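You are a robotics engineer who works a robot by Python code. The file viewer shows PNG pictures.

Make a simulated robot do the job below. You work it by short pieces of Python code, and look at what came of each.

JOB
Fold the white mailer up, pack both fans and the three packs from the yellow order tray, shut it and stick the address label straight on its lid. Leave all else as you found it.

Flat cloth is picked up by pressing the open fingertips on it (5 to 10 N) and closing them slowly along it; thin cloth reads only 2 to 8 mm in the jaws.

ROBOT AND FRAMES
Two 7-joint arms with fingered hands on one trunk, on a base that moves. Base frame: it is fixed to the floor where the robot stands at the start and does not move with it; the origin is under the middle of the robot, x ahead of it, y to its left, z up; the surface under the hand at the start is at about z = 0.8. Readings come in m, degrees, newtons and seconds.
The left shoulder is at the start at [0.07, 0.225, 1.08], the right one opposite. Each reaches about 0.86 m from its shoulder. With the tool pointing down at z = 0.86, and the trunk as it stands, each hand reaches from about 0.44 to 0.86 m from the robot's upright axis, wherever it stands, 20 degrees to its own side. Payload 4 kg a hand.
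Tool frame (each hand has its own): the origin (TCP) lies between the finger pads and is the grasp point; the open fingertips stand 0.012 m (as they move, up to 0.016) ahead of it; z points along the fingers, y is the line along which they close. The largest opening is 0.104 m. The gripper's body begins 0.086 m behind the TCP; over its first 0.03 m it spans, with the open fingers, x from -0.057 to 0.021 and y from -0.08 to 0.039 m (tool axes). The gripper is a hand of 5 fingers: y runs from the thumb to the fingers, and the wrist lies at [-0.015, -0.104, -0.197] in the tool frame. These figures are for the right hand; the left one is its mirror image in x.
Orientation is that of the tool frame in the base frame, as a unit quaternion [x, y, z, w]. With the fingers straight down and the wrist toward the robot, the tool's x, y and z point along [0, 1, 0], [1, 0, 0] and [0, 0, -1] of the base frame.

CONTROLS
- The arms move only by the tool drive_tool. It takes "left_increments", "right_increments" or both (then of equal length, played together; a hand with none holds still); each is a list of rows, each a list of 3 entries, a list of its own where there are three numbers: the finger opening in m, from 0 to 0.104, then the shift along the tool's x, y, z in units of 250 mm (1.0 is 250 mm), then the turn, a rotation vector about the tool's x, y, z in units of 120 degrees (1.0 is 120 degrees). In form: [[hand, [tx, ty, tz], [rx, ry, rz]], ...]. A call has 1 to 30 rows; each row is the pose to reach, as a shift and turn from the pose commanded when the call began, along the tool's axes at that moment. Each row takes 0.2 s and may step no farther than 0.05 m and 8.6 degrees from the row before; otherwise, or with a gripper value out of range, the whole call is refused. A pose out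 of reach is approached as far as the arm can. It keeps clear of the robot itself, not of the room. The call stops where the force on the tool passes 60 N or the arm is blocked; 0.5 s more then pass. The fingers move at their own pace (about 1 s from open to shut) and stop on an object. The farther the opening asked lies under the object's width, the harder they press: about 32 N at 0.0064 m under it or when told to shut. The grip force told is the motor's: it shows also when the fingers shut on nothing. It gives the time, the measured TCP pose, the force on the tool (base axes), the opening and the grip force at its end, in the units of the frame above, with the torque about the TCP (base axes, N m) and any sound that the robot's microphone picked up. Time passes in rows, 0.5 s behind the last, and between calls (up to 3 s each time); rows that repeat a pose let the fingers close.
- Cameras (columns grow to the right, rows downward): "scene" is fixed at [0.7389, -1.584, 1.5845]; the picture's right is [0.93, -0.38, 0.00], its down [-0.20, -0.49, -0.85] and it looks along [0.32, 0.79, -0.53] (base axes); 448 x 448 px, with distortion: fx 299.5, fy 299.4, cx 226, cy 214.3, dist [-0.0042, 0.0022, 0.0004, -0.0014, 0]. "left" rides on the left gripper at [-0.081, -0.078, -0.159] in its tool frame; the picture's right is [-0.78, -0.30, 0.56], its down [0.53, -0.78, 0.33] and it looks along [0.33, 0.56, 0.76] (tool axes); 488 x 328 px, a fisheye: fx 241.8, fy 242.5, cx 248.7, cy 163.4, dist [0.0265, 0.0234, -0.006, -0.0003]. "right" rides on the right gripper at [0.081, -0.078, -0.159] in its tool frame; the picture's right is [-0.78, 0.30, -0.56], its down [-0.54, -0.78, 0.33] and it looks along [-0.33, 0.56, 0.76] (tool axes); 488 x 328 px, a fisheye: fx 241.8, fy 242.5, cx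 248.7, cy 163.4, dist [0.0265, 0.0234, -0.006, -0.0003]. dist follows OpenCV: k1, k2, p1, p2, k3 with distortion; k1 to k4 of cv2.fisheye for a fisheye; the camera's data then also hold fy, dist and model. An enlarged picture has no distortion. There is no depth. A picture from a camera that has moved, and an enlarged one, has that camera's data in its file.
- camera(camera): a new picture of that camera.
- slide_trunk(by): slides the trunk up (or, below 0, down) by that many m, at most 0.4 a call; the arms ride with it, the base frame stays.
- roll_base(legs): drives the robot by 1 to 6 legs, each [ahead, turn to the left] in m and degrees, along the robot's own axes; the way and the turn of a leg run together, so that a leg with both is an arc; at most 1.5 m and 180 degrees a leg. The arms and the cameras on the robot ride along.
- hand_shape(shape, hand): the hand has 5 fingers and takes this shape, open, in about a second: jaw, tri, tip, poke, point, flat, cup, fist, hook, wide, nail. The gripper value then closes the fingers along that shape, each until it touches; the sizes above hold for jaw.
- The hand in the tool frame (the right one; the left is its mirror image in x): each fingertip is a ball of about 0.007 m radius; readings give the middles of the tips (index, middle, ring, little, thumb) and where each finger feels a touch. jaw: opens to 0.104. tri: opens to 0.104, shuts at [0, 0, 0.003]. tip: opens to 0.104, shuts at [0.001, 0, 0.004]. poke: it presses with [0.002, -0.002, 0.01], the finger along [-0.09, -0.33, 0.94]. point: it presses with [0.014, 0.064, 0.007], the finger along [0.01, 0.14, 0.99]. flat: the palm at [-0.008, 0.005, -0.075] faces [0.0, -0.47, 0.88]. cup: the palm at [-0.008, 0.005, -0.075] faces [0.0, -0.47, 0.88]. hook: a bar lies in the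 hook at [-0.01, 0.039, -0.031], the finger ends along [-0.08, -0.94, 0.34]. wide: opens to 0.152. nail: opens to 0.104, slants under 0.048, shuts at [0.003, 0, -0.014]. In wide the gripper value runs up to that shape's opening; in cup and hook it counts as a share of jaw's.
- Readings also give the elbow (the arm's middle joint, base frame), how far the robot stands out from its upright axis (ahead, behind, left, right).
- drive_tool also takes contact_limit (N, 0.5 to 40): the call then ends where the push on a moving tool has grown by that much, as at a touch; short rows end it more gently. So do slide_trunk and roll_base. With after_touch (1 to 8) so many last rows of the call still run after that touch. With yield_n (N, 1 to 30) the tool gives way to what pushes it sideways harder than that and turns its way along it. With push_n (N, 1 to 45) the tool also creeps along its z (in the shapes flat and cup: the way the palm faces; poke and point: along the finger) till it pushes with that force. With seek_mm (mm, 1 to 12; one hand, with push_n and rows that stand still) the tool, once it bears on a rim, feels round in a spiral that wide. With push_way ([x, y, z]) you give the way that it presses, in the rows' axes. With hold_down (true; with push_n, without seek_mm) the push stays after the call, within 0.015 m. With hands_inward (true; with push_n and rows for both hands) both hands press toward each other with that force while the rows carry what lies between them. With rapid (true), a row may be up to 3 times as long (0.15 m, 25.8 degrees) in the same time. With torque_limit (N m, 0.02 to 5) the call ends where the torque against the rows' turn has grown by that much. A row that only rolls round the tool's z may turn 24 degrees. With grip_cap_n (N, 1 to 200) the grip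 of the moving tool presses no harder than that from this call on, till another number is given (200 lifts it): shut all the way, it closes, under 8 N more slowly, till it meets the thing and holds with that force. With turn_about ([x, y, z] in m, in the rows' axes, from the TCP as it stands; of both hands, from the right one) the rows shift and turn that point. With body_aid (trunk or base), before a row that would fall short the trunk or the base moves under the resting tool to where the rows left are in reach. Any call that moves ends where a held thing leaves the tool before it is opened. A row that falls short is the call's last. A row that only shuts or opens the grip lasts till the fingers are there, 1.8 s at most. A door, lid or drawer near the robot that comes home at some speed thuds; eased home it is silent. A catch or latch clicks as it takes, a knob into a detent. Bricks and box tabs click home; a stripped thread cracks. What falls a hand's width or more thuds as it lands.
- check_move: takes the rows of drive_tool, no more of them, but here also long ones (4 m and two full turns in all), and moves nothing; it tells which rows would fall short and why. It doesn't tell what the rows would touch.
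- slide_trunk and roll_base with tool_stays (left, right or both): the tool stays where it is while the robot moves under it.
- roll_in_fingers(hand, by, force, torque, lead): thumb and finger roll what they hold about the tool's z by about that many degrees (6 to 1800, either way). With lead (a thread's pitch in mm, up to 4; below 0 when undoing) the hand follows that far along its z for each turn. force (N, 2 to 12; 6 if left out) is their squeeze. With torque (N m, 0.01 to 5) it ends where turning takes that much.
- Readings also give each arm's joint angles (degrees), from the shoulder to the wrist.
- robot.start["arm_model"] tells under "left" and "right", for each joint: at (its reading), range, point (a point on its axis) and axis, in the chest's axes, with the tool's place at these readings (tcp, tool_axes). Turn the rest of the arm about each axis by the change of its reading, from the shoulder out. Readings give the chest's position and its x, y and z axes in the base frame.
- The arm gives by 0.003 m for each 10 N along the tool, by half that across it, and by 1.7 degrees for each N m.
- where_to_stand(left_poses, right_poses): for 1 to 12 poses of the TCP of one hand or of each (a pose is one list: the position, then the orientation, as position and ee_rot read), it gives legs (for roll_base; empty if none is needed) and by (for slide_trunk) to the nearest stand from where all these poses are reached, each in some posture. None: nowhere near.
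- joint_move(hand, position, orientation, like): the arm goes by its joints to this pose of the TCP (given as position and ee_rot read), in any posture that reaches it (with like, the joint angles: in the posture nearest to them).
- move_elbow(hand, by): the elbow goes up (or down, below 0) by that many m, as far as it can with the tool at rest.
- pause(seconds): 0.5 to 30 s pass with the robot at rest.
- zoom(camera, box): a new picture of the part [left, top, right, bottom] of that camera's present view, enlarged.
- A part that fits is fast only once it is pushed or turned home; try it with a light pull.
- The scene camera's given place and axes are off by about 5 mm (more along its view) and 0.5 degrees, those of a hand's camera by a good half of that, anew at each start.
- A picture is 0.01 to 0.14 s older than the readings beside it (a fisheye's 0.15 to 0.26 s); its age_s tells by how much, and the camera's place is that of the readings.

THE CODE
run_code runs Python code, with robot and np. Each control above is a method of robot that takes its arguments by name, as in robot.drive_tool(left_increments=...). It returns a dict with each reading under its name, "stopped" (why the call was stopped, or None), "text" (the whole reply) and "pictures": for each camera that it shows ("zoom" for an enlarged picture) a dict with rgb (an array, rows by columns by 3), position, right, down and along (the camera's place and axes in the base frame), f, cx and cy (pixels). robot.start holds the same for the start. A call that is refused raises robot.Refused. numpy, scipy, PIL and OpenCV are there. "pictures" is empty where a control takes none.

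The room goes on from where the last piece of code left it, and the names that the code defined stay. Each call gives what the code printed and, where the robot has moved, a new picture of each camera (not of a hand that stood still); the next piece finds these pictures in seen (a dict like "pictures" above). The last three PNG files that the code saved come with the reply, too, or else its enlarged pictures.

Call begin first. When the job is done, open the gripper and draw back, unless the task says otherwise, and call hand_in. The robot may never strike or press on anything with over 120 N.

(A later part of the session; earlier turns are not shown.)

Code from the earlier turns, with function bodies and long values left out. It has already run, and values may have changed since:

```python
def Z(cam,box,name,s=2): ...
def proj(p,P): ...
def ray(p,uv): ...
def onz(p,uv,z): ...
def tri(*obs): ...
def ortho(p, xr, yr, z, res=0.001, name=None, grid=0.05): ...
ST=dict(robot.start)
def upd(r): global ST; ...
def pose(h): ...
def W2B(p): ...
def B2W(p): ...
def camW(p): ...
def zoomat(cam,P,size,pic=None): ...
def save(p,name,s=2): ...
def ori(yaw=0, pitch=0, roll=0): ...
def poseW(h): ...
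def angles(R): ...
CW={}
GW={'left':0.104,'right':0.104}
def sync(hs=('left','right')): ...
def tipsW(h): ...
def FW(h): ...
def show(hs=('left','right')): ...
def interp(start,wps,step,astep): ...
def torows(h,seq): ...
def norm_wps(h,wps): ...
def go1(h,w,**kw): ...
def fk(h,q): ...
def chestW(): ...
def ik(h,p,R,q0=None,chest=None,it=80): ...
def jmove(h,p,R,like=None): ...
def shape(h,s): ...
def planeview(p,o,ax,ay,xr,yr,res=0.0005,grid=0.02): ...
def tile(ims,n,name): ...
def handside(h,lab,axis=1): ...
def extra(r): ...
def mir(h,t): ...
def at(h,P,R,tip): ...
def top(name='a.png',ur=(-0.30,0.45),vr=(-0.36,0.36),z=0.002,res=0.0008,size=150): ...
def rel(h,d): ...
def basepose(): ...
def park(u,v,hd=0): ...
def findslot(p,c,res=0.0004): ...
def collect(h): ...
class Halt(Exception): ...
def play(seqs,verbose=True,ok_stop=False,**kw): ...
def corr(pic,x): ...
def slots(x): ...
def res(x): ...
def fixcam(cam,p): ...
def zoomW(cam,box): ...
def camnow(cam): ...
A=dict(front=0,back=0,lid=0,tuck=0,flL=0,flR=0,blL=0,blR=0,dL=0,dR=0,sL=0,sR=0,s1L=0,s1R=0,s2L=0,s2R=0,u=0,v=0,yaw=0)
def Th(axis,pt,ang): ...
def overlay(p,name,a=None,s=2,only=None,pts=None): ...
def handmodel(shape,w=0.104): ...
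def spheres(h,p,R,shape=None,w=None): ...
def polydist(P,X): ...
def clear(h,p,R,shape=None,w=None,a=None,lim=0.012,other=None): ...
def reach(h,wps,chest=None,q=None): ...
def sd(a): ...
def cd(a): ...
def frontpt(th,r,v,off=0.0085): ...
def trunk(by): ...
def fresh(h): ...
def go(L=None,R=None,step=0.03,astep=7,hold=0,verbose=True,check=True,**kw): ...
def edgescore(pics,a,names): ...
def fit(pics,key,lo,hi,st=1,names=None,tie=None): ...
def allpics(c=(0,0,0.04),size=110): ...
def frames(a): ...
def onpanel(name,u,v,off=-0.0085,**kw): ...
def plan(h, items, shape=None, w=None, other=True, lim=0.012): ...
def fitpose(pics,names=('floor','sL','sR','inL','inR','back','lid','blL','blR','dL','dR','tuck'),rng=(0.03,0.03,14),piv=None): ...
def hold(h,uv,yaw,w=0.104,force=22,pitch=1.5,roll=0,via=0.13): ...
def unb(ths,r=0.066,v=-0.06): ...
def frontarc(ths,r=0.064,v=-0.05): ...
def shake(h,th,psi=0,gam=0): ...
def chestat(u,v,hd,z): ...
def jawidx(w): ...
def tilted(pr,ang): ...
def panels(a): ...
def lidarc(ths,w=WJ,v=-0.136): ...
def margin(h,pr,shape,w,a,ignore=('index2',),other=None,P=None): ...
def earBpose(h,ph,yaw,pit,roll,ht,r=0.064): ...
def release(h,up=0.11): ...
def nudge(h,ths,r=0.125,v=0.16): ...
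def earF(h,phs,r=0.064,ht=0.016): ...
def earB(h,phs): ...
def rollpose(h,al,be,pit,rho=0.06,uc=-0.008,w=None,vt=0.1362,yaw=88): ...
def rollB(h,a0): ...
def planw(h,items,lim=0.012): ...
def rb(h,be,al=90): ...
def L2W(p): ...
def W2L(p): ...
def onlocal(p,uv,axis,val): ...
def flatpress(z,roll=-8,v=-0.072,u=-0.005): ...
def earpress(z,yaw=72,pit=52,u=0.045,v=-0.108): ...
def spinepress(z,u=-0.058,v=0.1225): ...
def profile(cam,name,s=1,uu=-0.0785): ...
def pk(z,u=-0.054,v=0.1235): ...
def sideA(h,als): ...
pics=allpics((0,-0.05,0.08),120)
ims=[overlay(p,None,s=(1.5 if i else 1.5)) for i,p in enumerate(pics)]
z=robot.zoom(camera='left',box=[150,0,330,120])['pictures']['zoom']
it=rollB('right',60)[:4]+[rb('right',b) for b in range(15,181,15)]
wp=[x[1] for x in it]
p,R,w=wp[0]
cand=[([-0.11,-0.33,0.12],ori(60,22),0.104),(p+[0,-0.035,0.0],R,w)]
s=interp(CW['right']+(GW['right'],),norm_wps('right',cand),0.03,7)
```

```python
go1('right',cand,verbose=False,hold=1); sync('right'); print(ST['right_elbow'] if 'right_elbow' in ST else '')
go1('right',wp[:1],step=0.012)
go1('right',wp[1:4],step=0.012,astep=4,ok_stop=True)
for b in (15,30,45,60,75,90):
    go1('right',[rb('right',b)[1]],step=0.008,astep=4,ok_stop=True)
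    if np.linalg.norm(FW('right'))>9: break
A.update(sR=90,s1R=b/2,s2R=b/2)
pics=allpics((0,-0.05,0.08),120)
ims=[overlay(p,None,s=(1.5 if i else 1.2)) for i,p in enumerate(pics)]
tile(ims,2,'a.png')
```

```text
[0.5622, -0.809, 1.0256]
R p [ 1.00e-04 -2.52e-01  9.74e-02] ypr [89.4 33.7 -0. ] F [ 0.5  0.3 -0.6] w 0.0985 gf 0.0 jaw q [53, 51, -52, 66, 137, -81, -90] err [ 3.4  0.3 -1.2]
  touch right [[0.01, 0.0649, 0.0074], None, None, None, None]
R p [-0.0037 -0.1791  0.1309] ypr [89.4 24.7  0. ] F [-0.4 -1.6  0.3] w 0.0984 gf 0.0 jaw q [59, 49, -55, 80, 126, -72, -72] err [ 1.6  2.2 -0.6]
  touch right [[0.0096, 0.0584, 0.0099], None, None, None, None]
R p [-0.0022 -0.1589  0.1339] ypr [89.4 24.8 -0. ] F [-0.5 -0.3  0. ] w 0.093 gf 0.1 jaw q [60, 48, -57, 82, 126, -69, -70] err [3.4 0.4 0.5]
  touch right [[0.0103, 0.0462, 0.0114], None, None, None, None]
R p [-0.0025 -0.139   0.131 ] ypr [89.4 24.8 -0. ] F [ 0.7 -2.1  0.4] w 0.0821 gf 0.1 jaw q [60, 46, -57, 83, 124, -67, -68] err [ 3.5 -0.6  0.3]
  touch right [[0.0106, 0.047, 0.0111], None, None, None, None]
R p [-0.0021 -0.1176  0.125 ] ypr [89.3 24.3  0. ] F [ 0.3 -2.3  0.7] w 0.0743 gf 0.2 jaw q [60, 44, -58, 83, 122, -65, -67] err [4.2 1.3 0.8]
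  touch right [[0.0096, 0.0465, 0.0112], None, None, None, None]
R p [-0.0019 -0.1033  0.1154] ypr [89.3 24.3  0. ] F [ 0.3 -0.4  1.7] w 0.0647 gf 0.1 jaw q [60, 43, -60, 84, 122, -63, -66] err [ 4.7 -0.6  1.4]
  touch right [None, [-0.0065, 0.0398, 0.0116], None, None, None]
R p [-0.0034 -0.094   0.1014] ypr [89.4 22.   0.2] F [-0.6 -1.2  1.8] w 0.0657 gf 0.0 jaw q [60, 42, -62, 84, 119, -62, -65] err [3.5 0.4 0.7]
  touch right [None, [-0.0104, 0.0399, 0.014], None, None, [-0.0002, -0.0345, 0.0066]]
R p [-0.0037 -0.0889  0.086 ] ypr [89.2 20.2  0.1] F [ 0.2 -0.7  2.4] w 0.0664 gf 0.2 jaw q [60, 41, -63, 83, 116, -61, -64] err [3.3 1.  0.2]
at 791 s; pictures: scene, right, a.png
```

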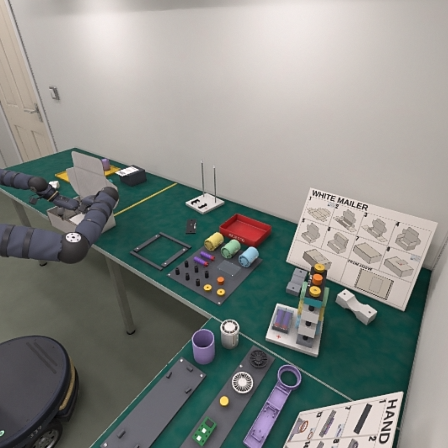

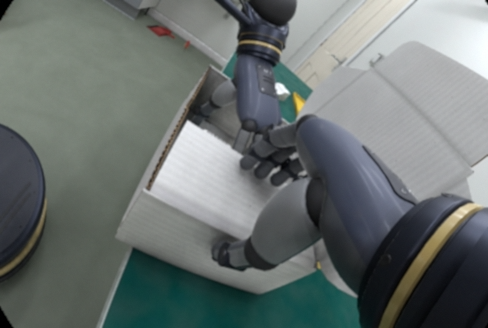

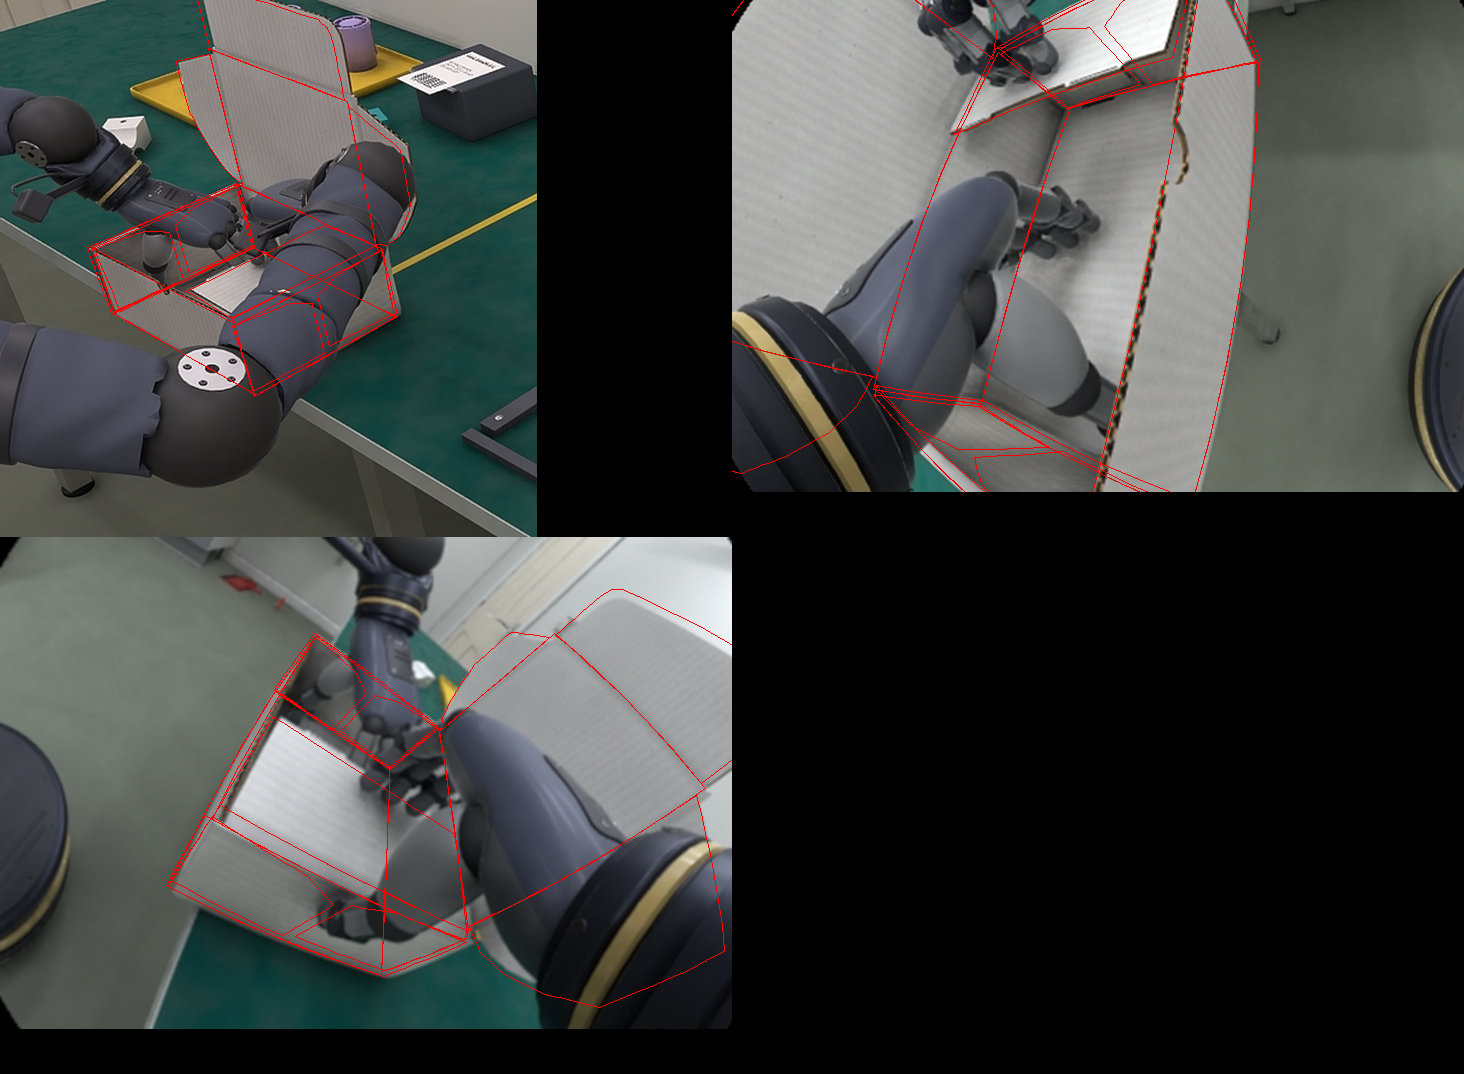

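```python
z=robot.zoom(camera='right',box=[100,100,240,240])['pictures']['zoom']; a=save(z,'a.png',1.5)
z=robot.zoom(camera='left',box=[240,0,340,100])['pictures']['zoom']; b=save(z,'b.png',1.5)
tile([a,b],2,'c.png')
import os; os.remove('a.png'); os.remove('b.png')
```

```text
at 794 s; pictures: c.png
```

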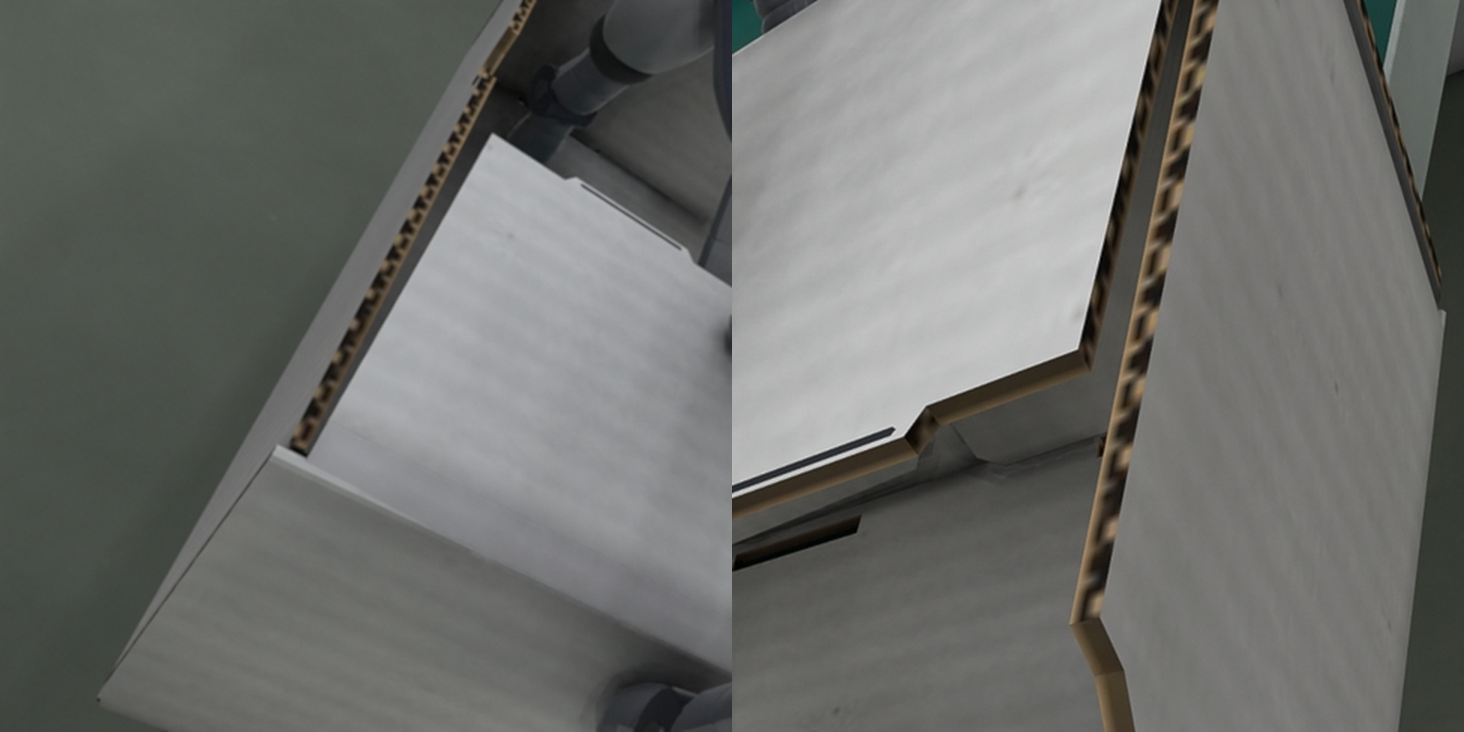

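```python
for b in (105,120,135,150,165):
    go1('right',[rb('right',b)[1]],step=0.006,astep=4,ok_stop=True,grip_cap_n=6)
    if np.linalg.norm(FW('right'))>10: break
A.update(sR=90,s1R=b/2,s2R=b/2)
pics=allpics((0,-0.05,0.08),120)
ims=[overlay(p,None,s=(1.5 if i else 1.2)) for i,p in enumerate(pics)]
tile(ims,2,'a.png')
z=robot.zoom(camera='left',box=[170,0,320,150])['pictures']['zoom']; b_=save(z,'b.png',1.5)
```

```text
touch right [None, [-0.0129, 0.0338, 0.0125], None, None, [-0.0002, -0.0328, 0.0046]]
R p [-0.003  -0.0894  0.0715] ypr [89.3 16.2 -0.1] F [ 0.1 -1.8  2.1] w 0.0584 gf 0.6 jaw q [61, 40, -65, 83, 113, -61, -62] err [ 4.   0.6 -0.3]
  touch right [[0.0064, 0.0332, 0.0097], [-0.015, 0.0372, 0.012], None, None, [-0.0003, -0.0322, 0.0042]]
R p [-0.0037 -0.0907  0.0598] ypr [89.3 12.1  0.1] F [ 0.8 -0.5  1.4] w 0.0609 gf 0.0 jaw q [62, 39, -68, 83, 109, -62, -60] err [3.2 0.4 0.8]
  touch right [[0.0059, 0.0261, 0.0083], [-0.0135, 0.0288, 0.0102], None, None, [-0.0001, -0.0275, 0.0039]]
R p [-0.0021 -0.0944  0.0485] ypr [89.4  8.6 -0.2] F [-0.  -2.5  2.5] w 0.0496 gf 3.2 jaw q [63, 38, -69, 82, 106, -62, -58] err [4.5 0.3 1.2]
  touch right [[0.0056, 0.0213, 0.0076], [-0.0111, 0.0225, 0.0064], None, None, [-0.0002, -0.0212, 0.0034]]
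R p [-0.002  -0.0999  0.0391] ypr [89.2  5.1 -0.1] F [ 0.3 -1.5  2.5] w 0.0398 gf 4.3 jaw q [64, 38, -71, 82, 104, -63, -56] err [4.3 0.  1.3]
  touch right [[0.0061, 0.0149, 0.0053], [-0.0108, 0.0159, 0.0047], None, None, [0.0005, -0.0145, 0.003]]
R p [-0.0004 -0.1047  0.0327] ypr [89.2  2.5  0.1] F [-0.4 -1.   3.4] w 0.0319 gf 6.2 jaw q [65, 38, -73, 82, 102, -63, -55] err [5.5 1.8 1.5]
at 805 s; pictures: scene, right, a.png, b.png
```

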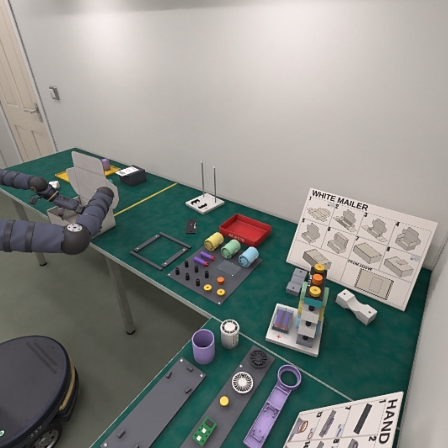

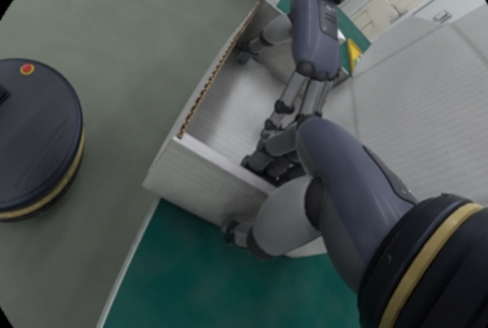

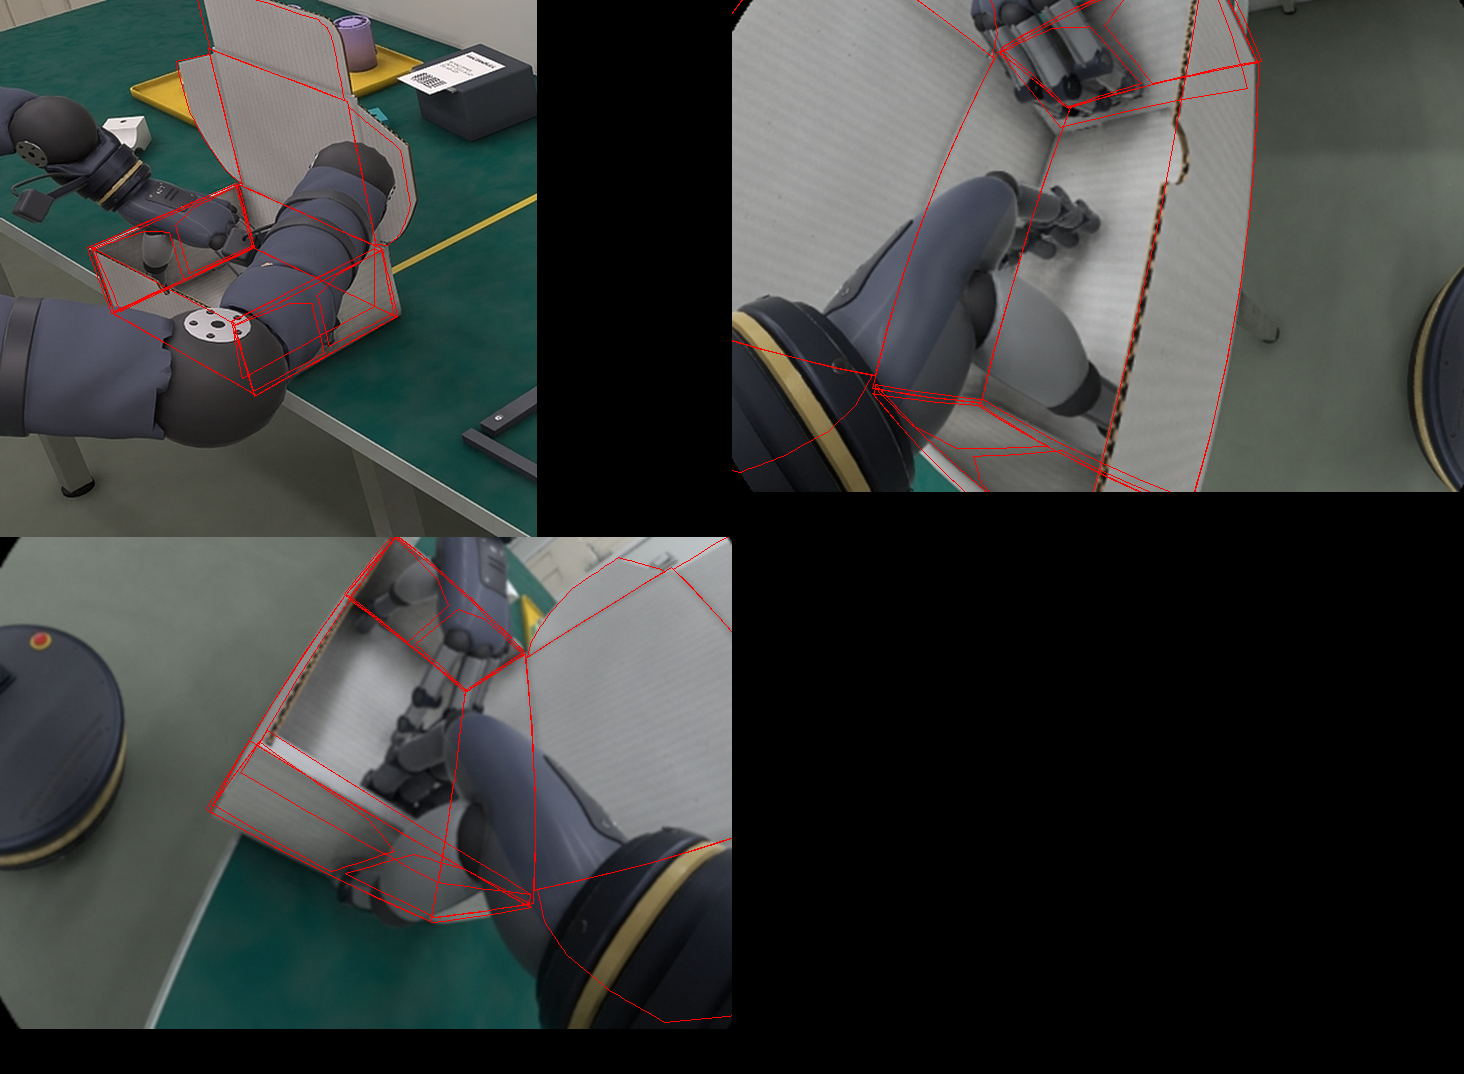

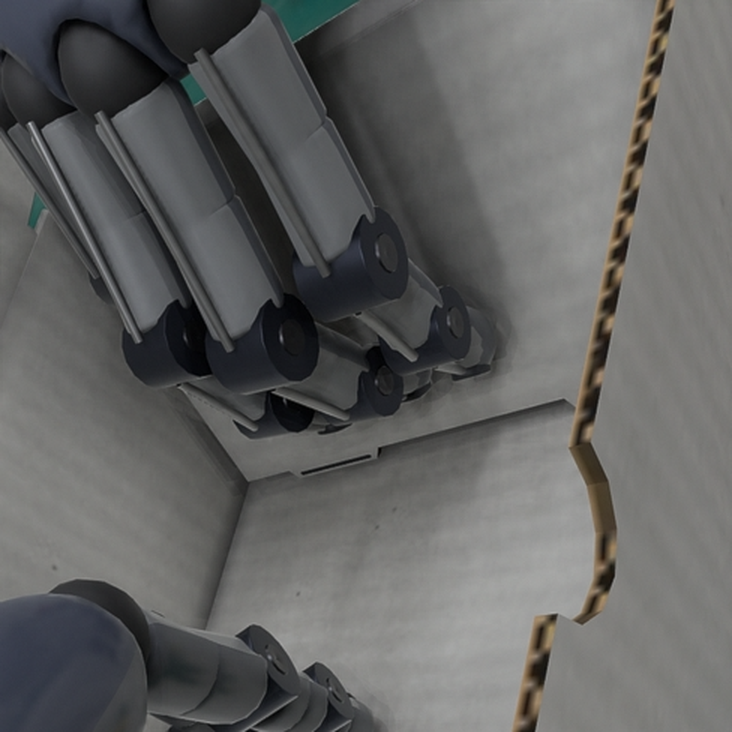

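```python
for b,cap in ((172,9),(180,10)):
    go1('right',[rb('right',b)[1]],step=0.004,astep=4,hold=3,ok_stop=True,grip_cap_n=cap)
    if np.linalg.norm(FW('right'))>12: break
z=robot.zoom(camera='left',box=[170,0,320,150])['pictures']['zoom']; b_=save(z,'b.png',1.5)
z=robot.zoom(camera='right',box=[130,100,280,250])['pictures']['zoom']; b_=save(z,'a.png',1.5)
```

```text
touch right [[0.0061, 0.013, 0.0055], [-0.0109, 0.0151, 0.0046], None, [-0.0432, 0.0116, -0.0111], [0.0002, -0.0129, 0.0029]]
R p [-0.0019 -0.108   0.0312] ypr [89.3  1.6 -0.1] F [-0.4  1.4  4.2] w 0.0254 gf 9.3 jaw q [65, 38, -74, 82, 102, -63, -55] err [3.8 1.9 2. ]
  touch right [[0.0062, 0.0139, 0.0057], [-0.0122, 0.0152, 0.0048], None, [-0.0431, 0.012, -0.0114], [-0.0001, -0.0117, 0.0031]]
R p [-0.0025 -0.1083  0.0312] ypr [89.8  0.6 -0.4] F [-0.1  4.6  6.9] w 0.0229 gf 10.0 jaw q [66, 38, -74, 82, 101, -64, -55] err [2.9 5.5 3.4]
at 812 s; pictures: scene, right, b.png, a.png
```

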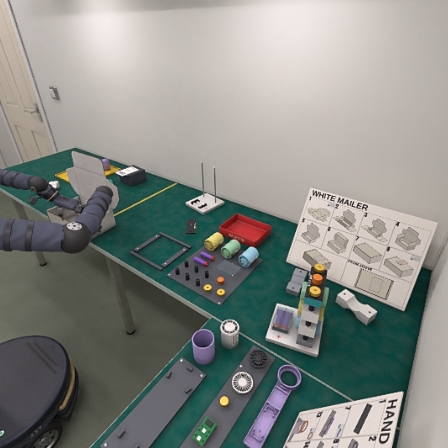

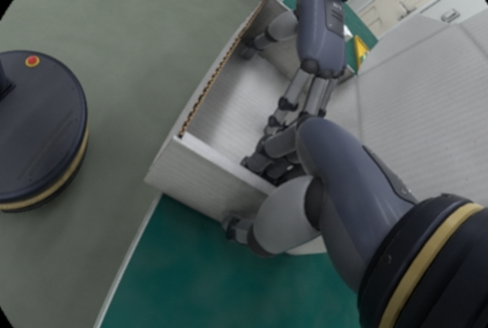

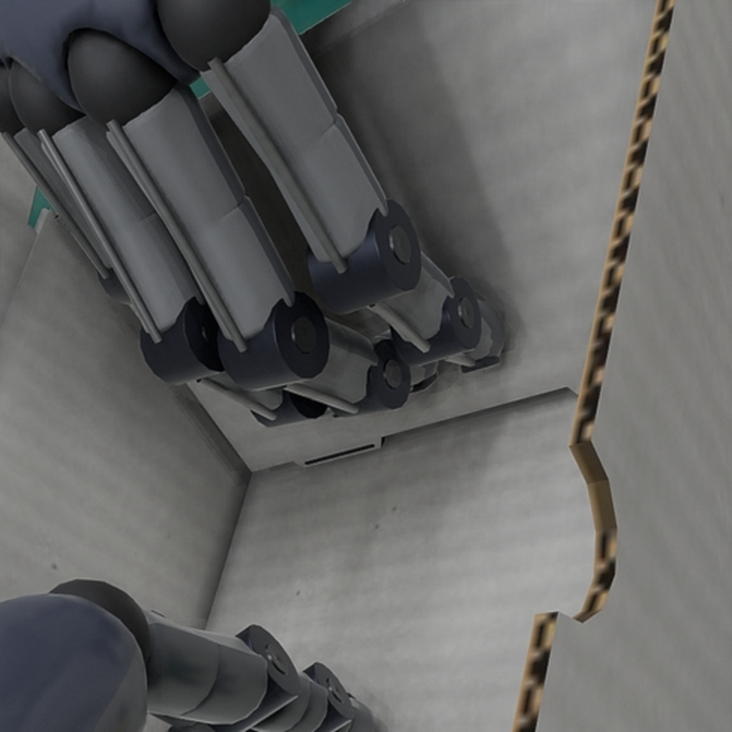

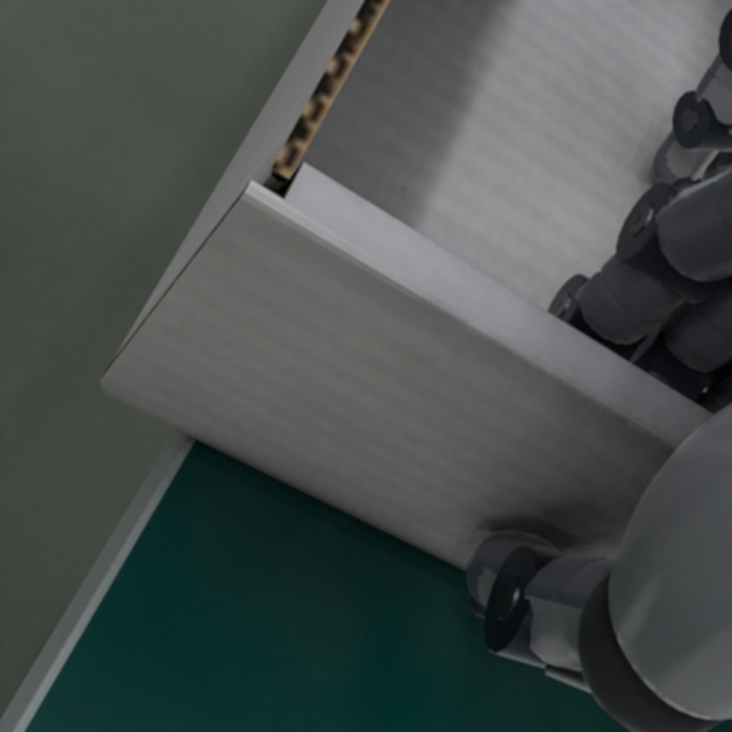

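```python
p,R=CW['right']
go1('right',[(p+[0,0.002,0.004],R,0.008)],step=0.004,hold=3,ok_stop=True,grip_cap_n=10)
if ST['right_opening']>0.014:
    go1('right',[(None,None,0.004)],step=0.004,hold=4,ok_stop=True,grip_cap_n=15)
z=robot.zoom(camera='left',box=[170,0,320,150])['pictures']['zoom']; b_=save(z,'b.png',1.5)
z=robot.zoom(camera='right',box=[130,100,280,250])['pictures']['zoom']; b_=save(z,'a.png',1.5)
```

```text
touch right [[0.0068, 0.0144, 0.0047], [-0.0125, 0.0152, 0.0054], None, [-0.0427, 0.0119, -0.0099], [0.0005, -0.0113, 0.0023]]
R p [-0.0011 -0.109   0.0321] ypr [89.4  0.3 -0.1] F [0.2 4.  0.4] w 0.0231 gf 9.8 jaw q [66, 38, -74, 82, 101, -64, -54] err [4.4 2.9 0.3]
Traceback (most recent call last):
  File "code109", line 3, in <module>
    if ST['right_opening']>0.014:
       ~~^^^^^^^^^^^^^^^^^
KeyError: 'right_opening'
at 815 s; pictures: scene
```

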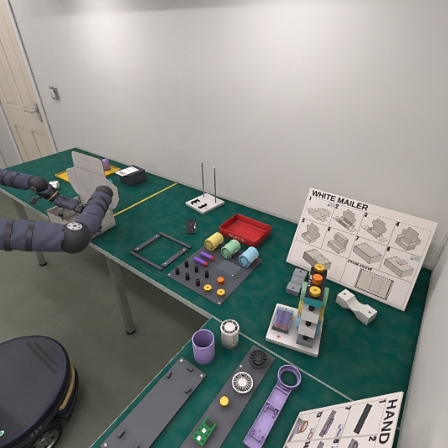

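```python
print(list(ST.keys()))
go1('right',[(None,None,0.004)],step=0.004,hold=4,ok_stop=True,grip_cap_n=15)
z=robot.zoom(camera='left',box=[170,0,320,150])['pictures']['zoom']; b_=save(z,'b.png',1.5)
z=robot.zoom(camera='right',box=[130,100,280,250])['pictures']['zoom']; b_=save(z,'a.png',1.5)
```

```text
['stopped', 'text', 'time_s', 'left_position', 'left_ee_rot', 'left_force', 'left_moment', 'left_width', 'left_finger_force', 'left_shape', 'left_fingertips', 'left_joint angles', 'left_elbow', 'right_position', 'right_ee_rot', 'right_force', 'right_moment', 'right_width', 'right_finger_force', 'right_shape', 'right_fingertips', 'right_joint angles', 'right_elbow', 'trunk travel left (down, up)', 'robot x, y, heading', 'stands out', 'chest position', 'chest axes', 'pictures', 'arm_model', "left joints allow a turn about the tool's z of", 'left_mean force', 'right_mean force', "right joints allow a turn about the tool's z of", 'left_touch', 'stopped in row 7 (left hand)', 'right_touch', 'left hand out of reach, approached as far as the arm can', 'right hand out of reach, approached as far as the arm can', 'left_still pressing with', 'right_still pressing with', 'stopped in row 5 (left hand)', 'stopped in row 3 (left hand)', 'stopped in row 12 (right hand)', 'heard']
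  touch right [[0.0059, 0.013, 0.005], [-0.011, 0.0136, 0.0048], None, [-0.0434, 0.0107, -0.0115], [0.0001, -0.0127, 0.0029]]
R p [-0.0013 -0.1089  0.0321] ypr [89.5  0.3 -0.1] F [0.2 4.3 0.7] w 0.0217 gf 15.3 jaw q [66, 38, -74, 82, 101, -64, -54] err [4.2 2.9 0.3]
at 821 s; pictures: scene, b.png, a.png
```

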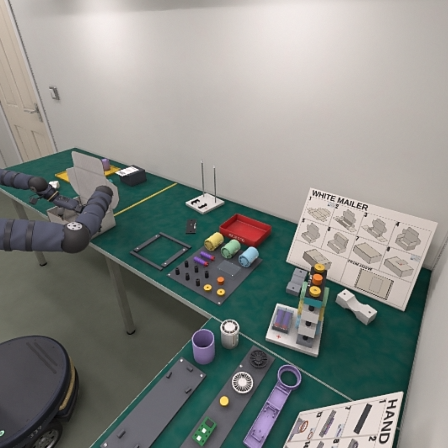

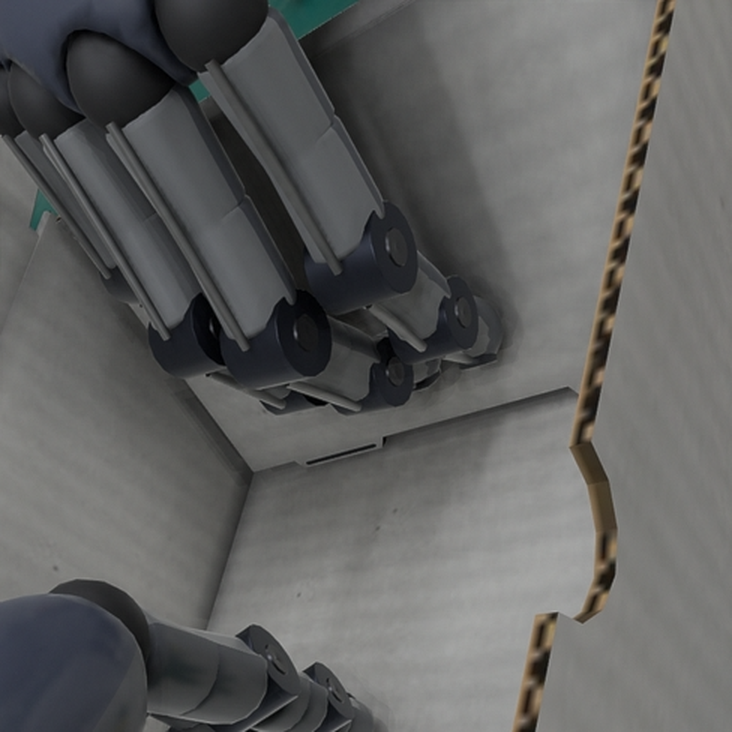

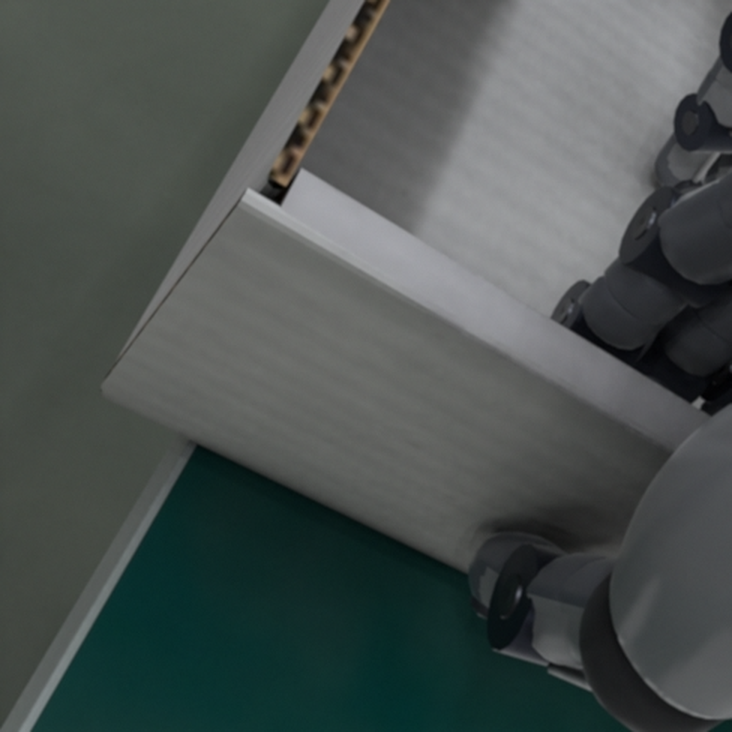

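```python
p,R=CW['right']
go1('right',[(p+[0,0.0,0.003],R,0.0)],step=0.001,hold=4,ok_stop=True,grip_cap_n=22)
z=robot.zoom(camera='left',box=[170,0,320,150])['pictures']['zoom']; b_=save(z,'b.png',1.5)
z=robot.zoom(camera='right',box=[130,100,280,250])['pictures']['zoom']; b_=save(z,'a.png',1.5)
show(['left'])
```

```text
touch right [[0.0063, 0.0077, 0.0041], [-0.0122, 0.009, 0.005], [-0.0276, 0.0092, 0.0011], [-0.0428, 0.009, -0.0119], [-0.0009, -0.0087, 0.0034]]
R p [-0.0016 -0.1121  0.0325] ypr [89.3  0.1  0.1] F [ 0.3 -2.1 -1. ] w 0.0143 gf 22.1 jaw q [66, 38, -74, 82, 101, -64, -54] err [ 3.8 -0.3 -2.3]
L p [-0.0168  0.0466  0.0128] ypr [-52.    2.    0.6] F [-1.1  2.1 22.5] w 0.0906 gf 0.1 jaw q [71, 37, -90, 100, 61, -44, 17] err [ 2.3 -0.5  0.9]
at 826 s; pictures: scene, right, b.png, a.png
```

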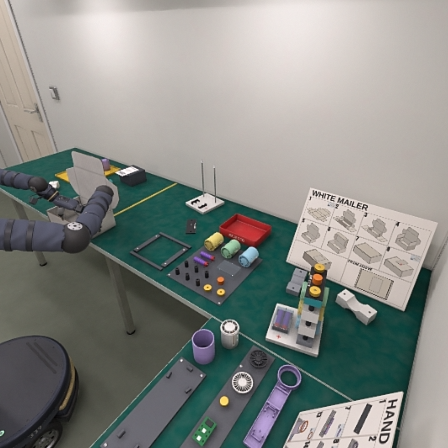

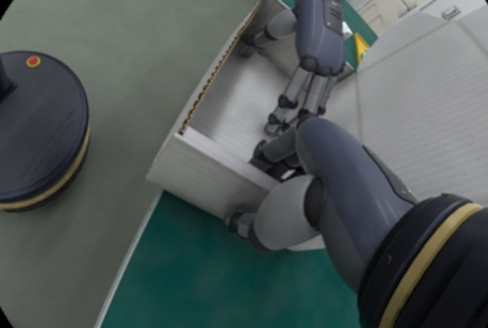

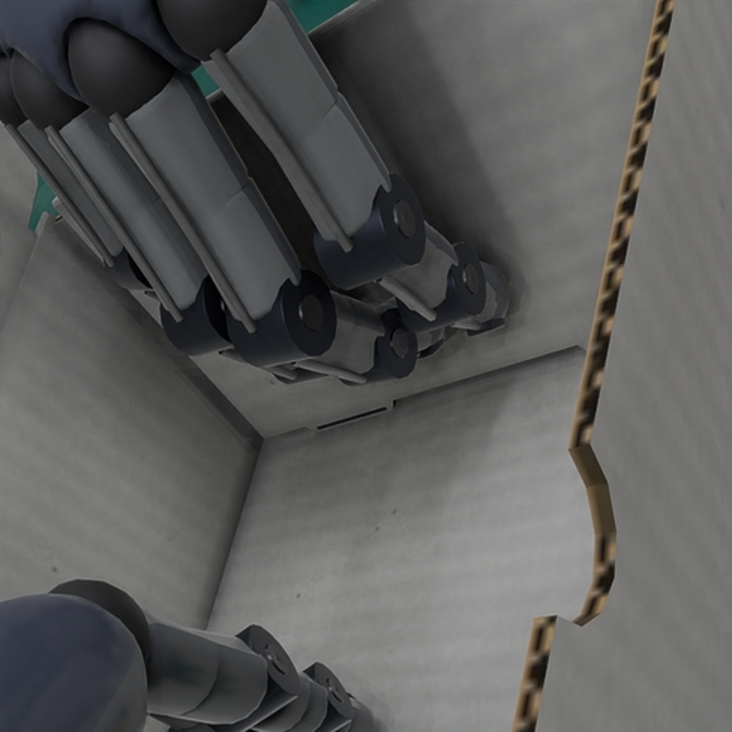

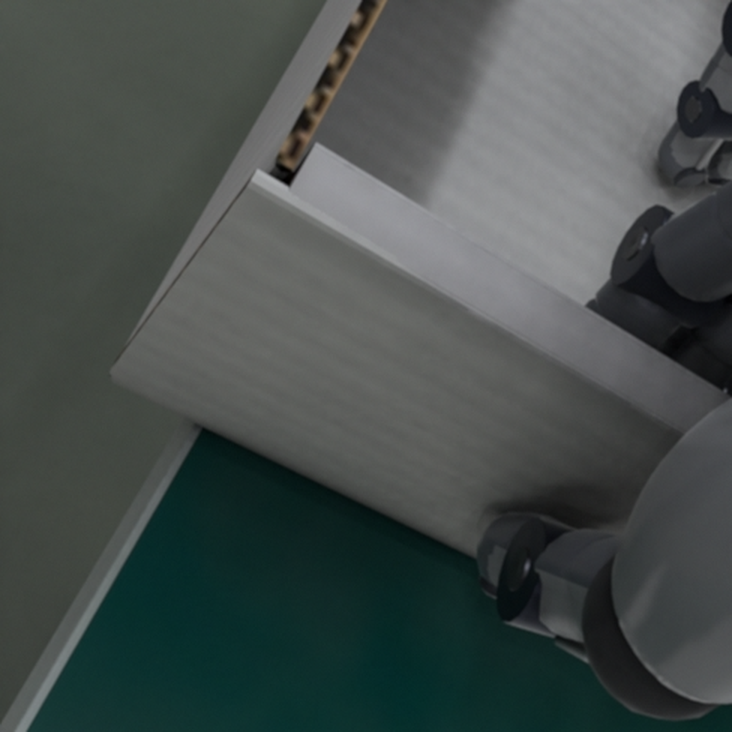

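```python
p,R=CW['right']
go1('right',[(p+[0,-0.002,0.0],R,0.0)],step=0.001,hold=4,ok_stop=True,grip_cap_n=27)
z=robot.zoom(camera='left',box=[170,0,320,150])['pictures']['zoom']; b_=save(z,'b.png',1.5)
z=robot.zoom(camera='right',box=[130,100,280,250])['pictures']['zoom']; b_=save(z,'a.png',1.5)
```

```text
touch right [[0.0059, 0.003, 0.0029], [-0.0116, 0.0033, 0.0034], [-0.0275, 0.0043, -0.0001], [-0.0423, 0.0067, -0.013], [0.0004, -0.0069, 0.0034]]
R p [ 0.0002 -0.1146  0.0331] ypr [89.6  0.   0.1] F [-0.8 -2.7  0.1] w 0.0051 gf 27.1 jaw q [66, 38, -74, 82, 101, -64, -54] err [ 5.6 -0.7 -1.7]
at 831 s; pictures: scene, right, b.png, a.png
```

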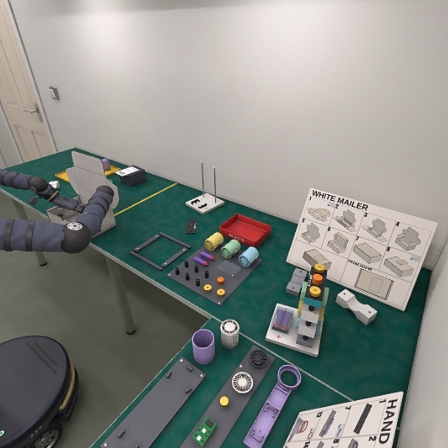

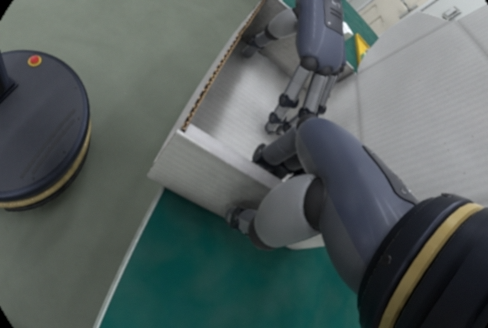

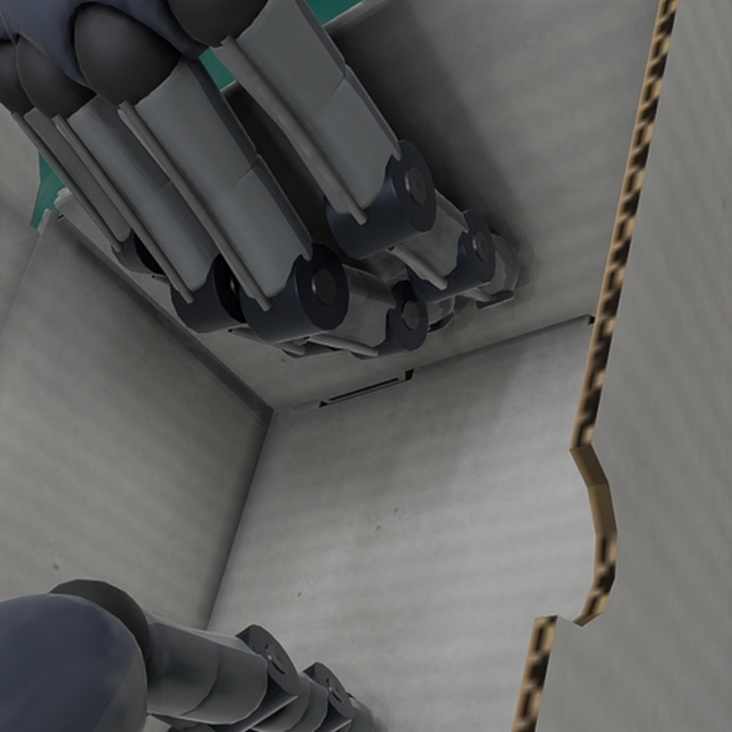

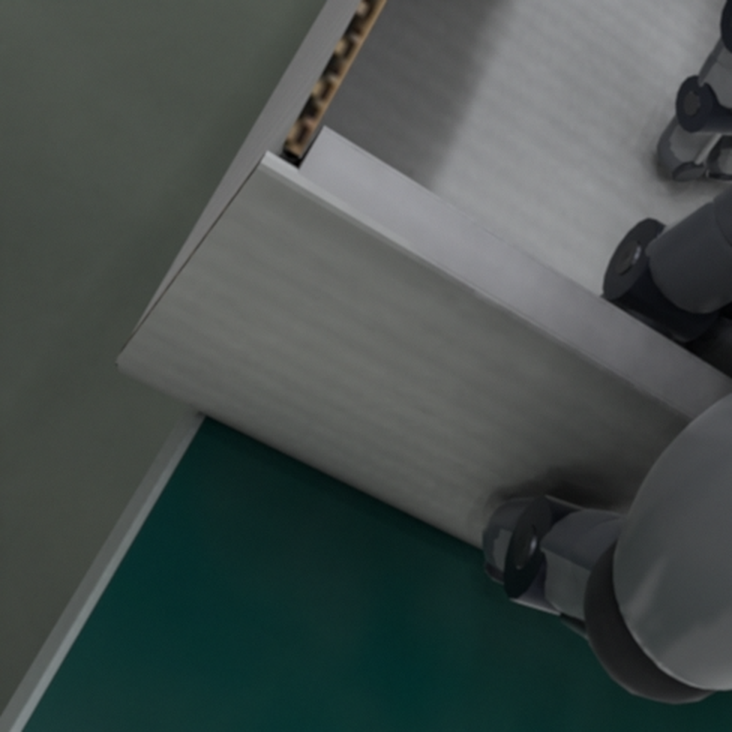

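```python
p,R=CW['right']
go1('right',[(p+[0,-0.001,-0.009],R,0.0)],step=0.002,hold=2,ok_stop=True,grip_cap_n=20)
go1('right',[(p+[0,-0.001,-0.012],R,0.0)],step=0.002,hold=3,ok_stop=True,grip_cap_n=6)
z=robot.zoom(camera='left',box=[200,40,300,140])['pictures']['zoom']; b_=save(z,'b.png',1.5)
z=robot.zoom(camera='right',box=[130,100,280,250])['pictures']['zoom']; b_=save(z,'a.png',1.5)
```

```text
touch right [[0.0048, 0.0027, 0.0028], [-0.0106, 0.0036, 0.0026], [-0.0283, 0.0051, -0.0017], [-0.043, 0.0059, -0.0119], [-0.0001, -0.0063, 0.0023]]
R p [-0.0019 -0.1144  0.032 ] ypr [89.7  0.2 -0.3] F [-2.6 -3.   6.1] w 0.0064 gf 20.0 jaw q [66, 38, -74, 82, 101, -64, -55] err [3.6 0.4 6.2]
  >> heard: click, click
  touch right [[0.0063, 0.0036, 0.0042], [-0.0116, 0.0033, 0.0038], None, [-0.0422, 0.0062, -0.0121], [-0.0007, -0.0058, 0.0032]]
R p [ 0.0007 -0.1149  0.0283] ypr [89.2  0.3 -0.5] F [ 0.5 -3.   5.2] w 0.0058 gf 5.9 jaw q [65, 38, -74, 82, 100, -64, -55] err [ 6.2 -0.1  5.5]
at 838 s; pictures: scene, right, b.png, a.png
```

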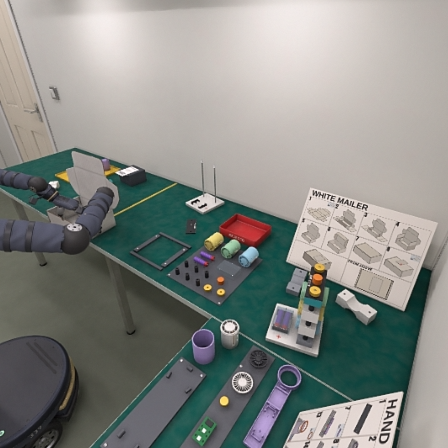

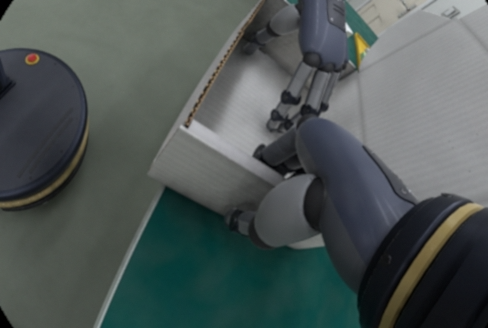

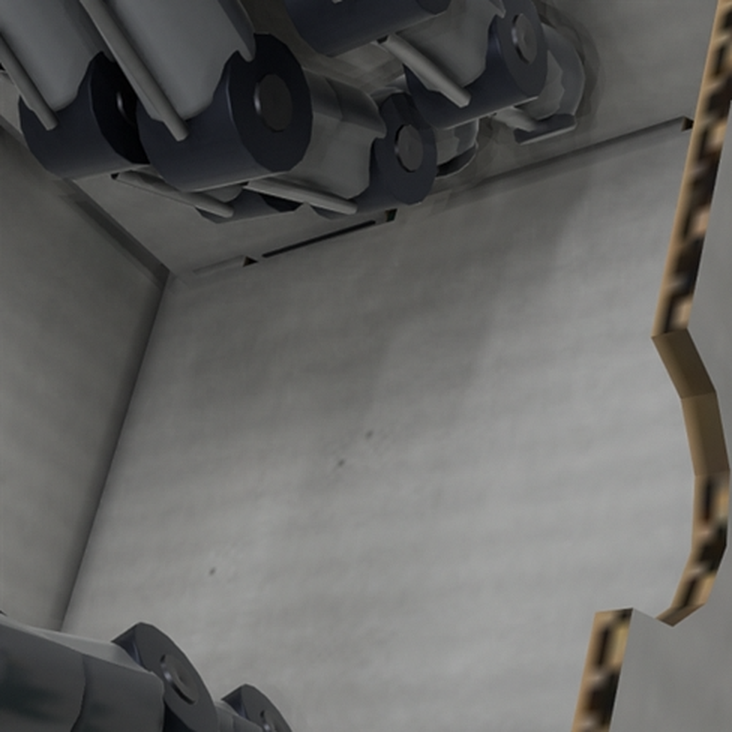

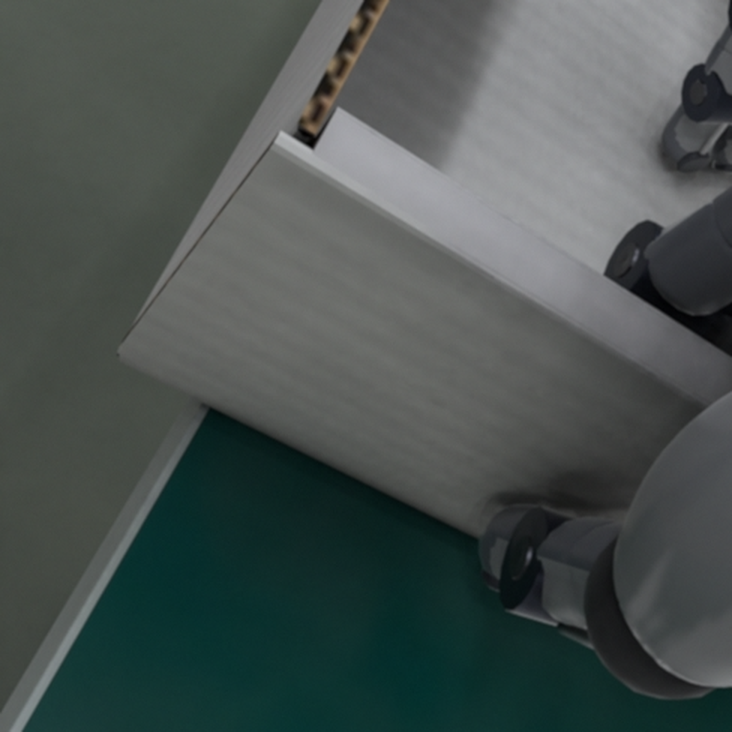

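```python
sync('right'); p,R=CW['right']
go1('right',[(p+[0,0,0.003],R,0.045)],hold=4,ok_stop=True,grip_cap_n=200)
A.update(sR=90,s1R=85,s2R=95)
release('left',0.15)
pics=allpics((0,0,0.08),120)
fitpose(pics,names=('floor','front','sL','sR','inL','inR','back'),rng=(0.004,0.004,2))
ims=[overlay(p,None,s=(1.5 if i else 1.2)) for i,p in enumerate(pics)]
tile(ims,2,'a.png')
print(ST['stands out'],ST['trunk travel left (down, up)'])
for n,b in dict(green=(0.53,0.28),orange=(0.60,0.35),blue=(0.51,0.43),f1=(0.62,0.5),f2=(0.70,0.41),printer=(0.85,0.17)).items(): print(n,B2W([b[0],b[1],0.8]).round(3))
```

```text
R p [-0.0015 -0.1153  0.0247] ypr [89.2  0.1 -0. ] F [ 0.1 -0.3 -0.8] w 0.0432 gf 0.1 jaw q [65, 38, -74, 82, 100, -64, -55] err [-2.2 -0.4 -6.6]
[(-5193, array([1.5000e-03, 7.7000e-03, 2.8177e+00])), (-5192, array([1.5000e-03, 7.7000e-03, 2.8369e+00])), (-5191, array([1.4000e-03, 7.4000e-03, 2.7359e+00]))]
[0.616, 0.27, 0.487, 0.488] [-0.644, 0.296]
green [0.252 0.465 0.   ]
orange [0.349 0.487 0.   ]
blue [0.315 0.603 0.   ]
f1 [0.445 0.604 0.   ]
f2 [0.465 0.485 0.   ]
printer [0.465 0.202 0.   ]
at 845 s; pictures: scene, right, left, a.png
```

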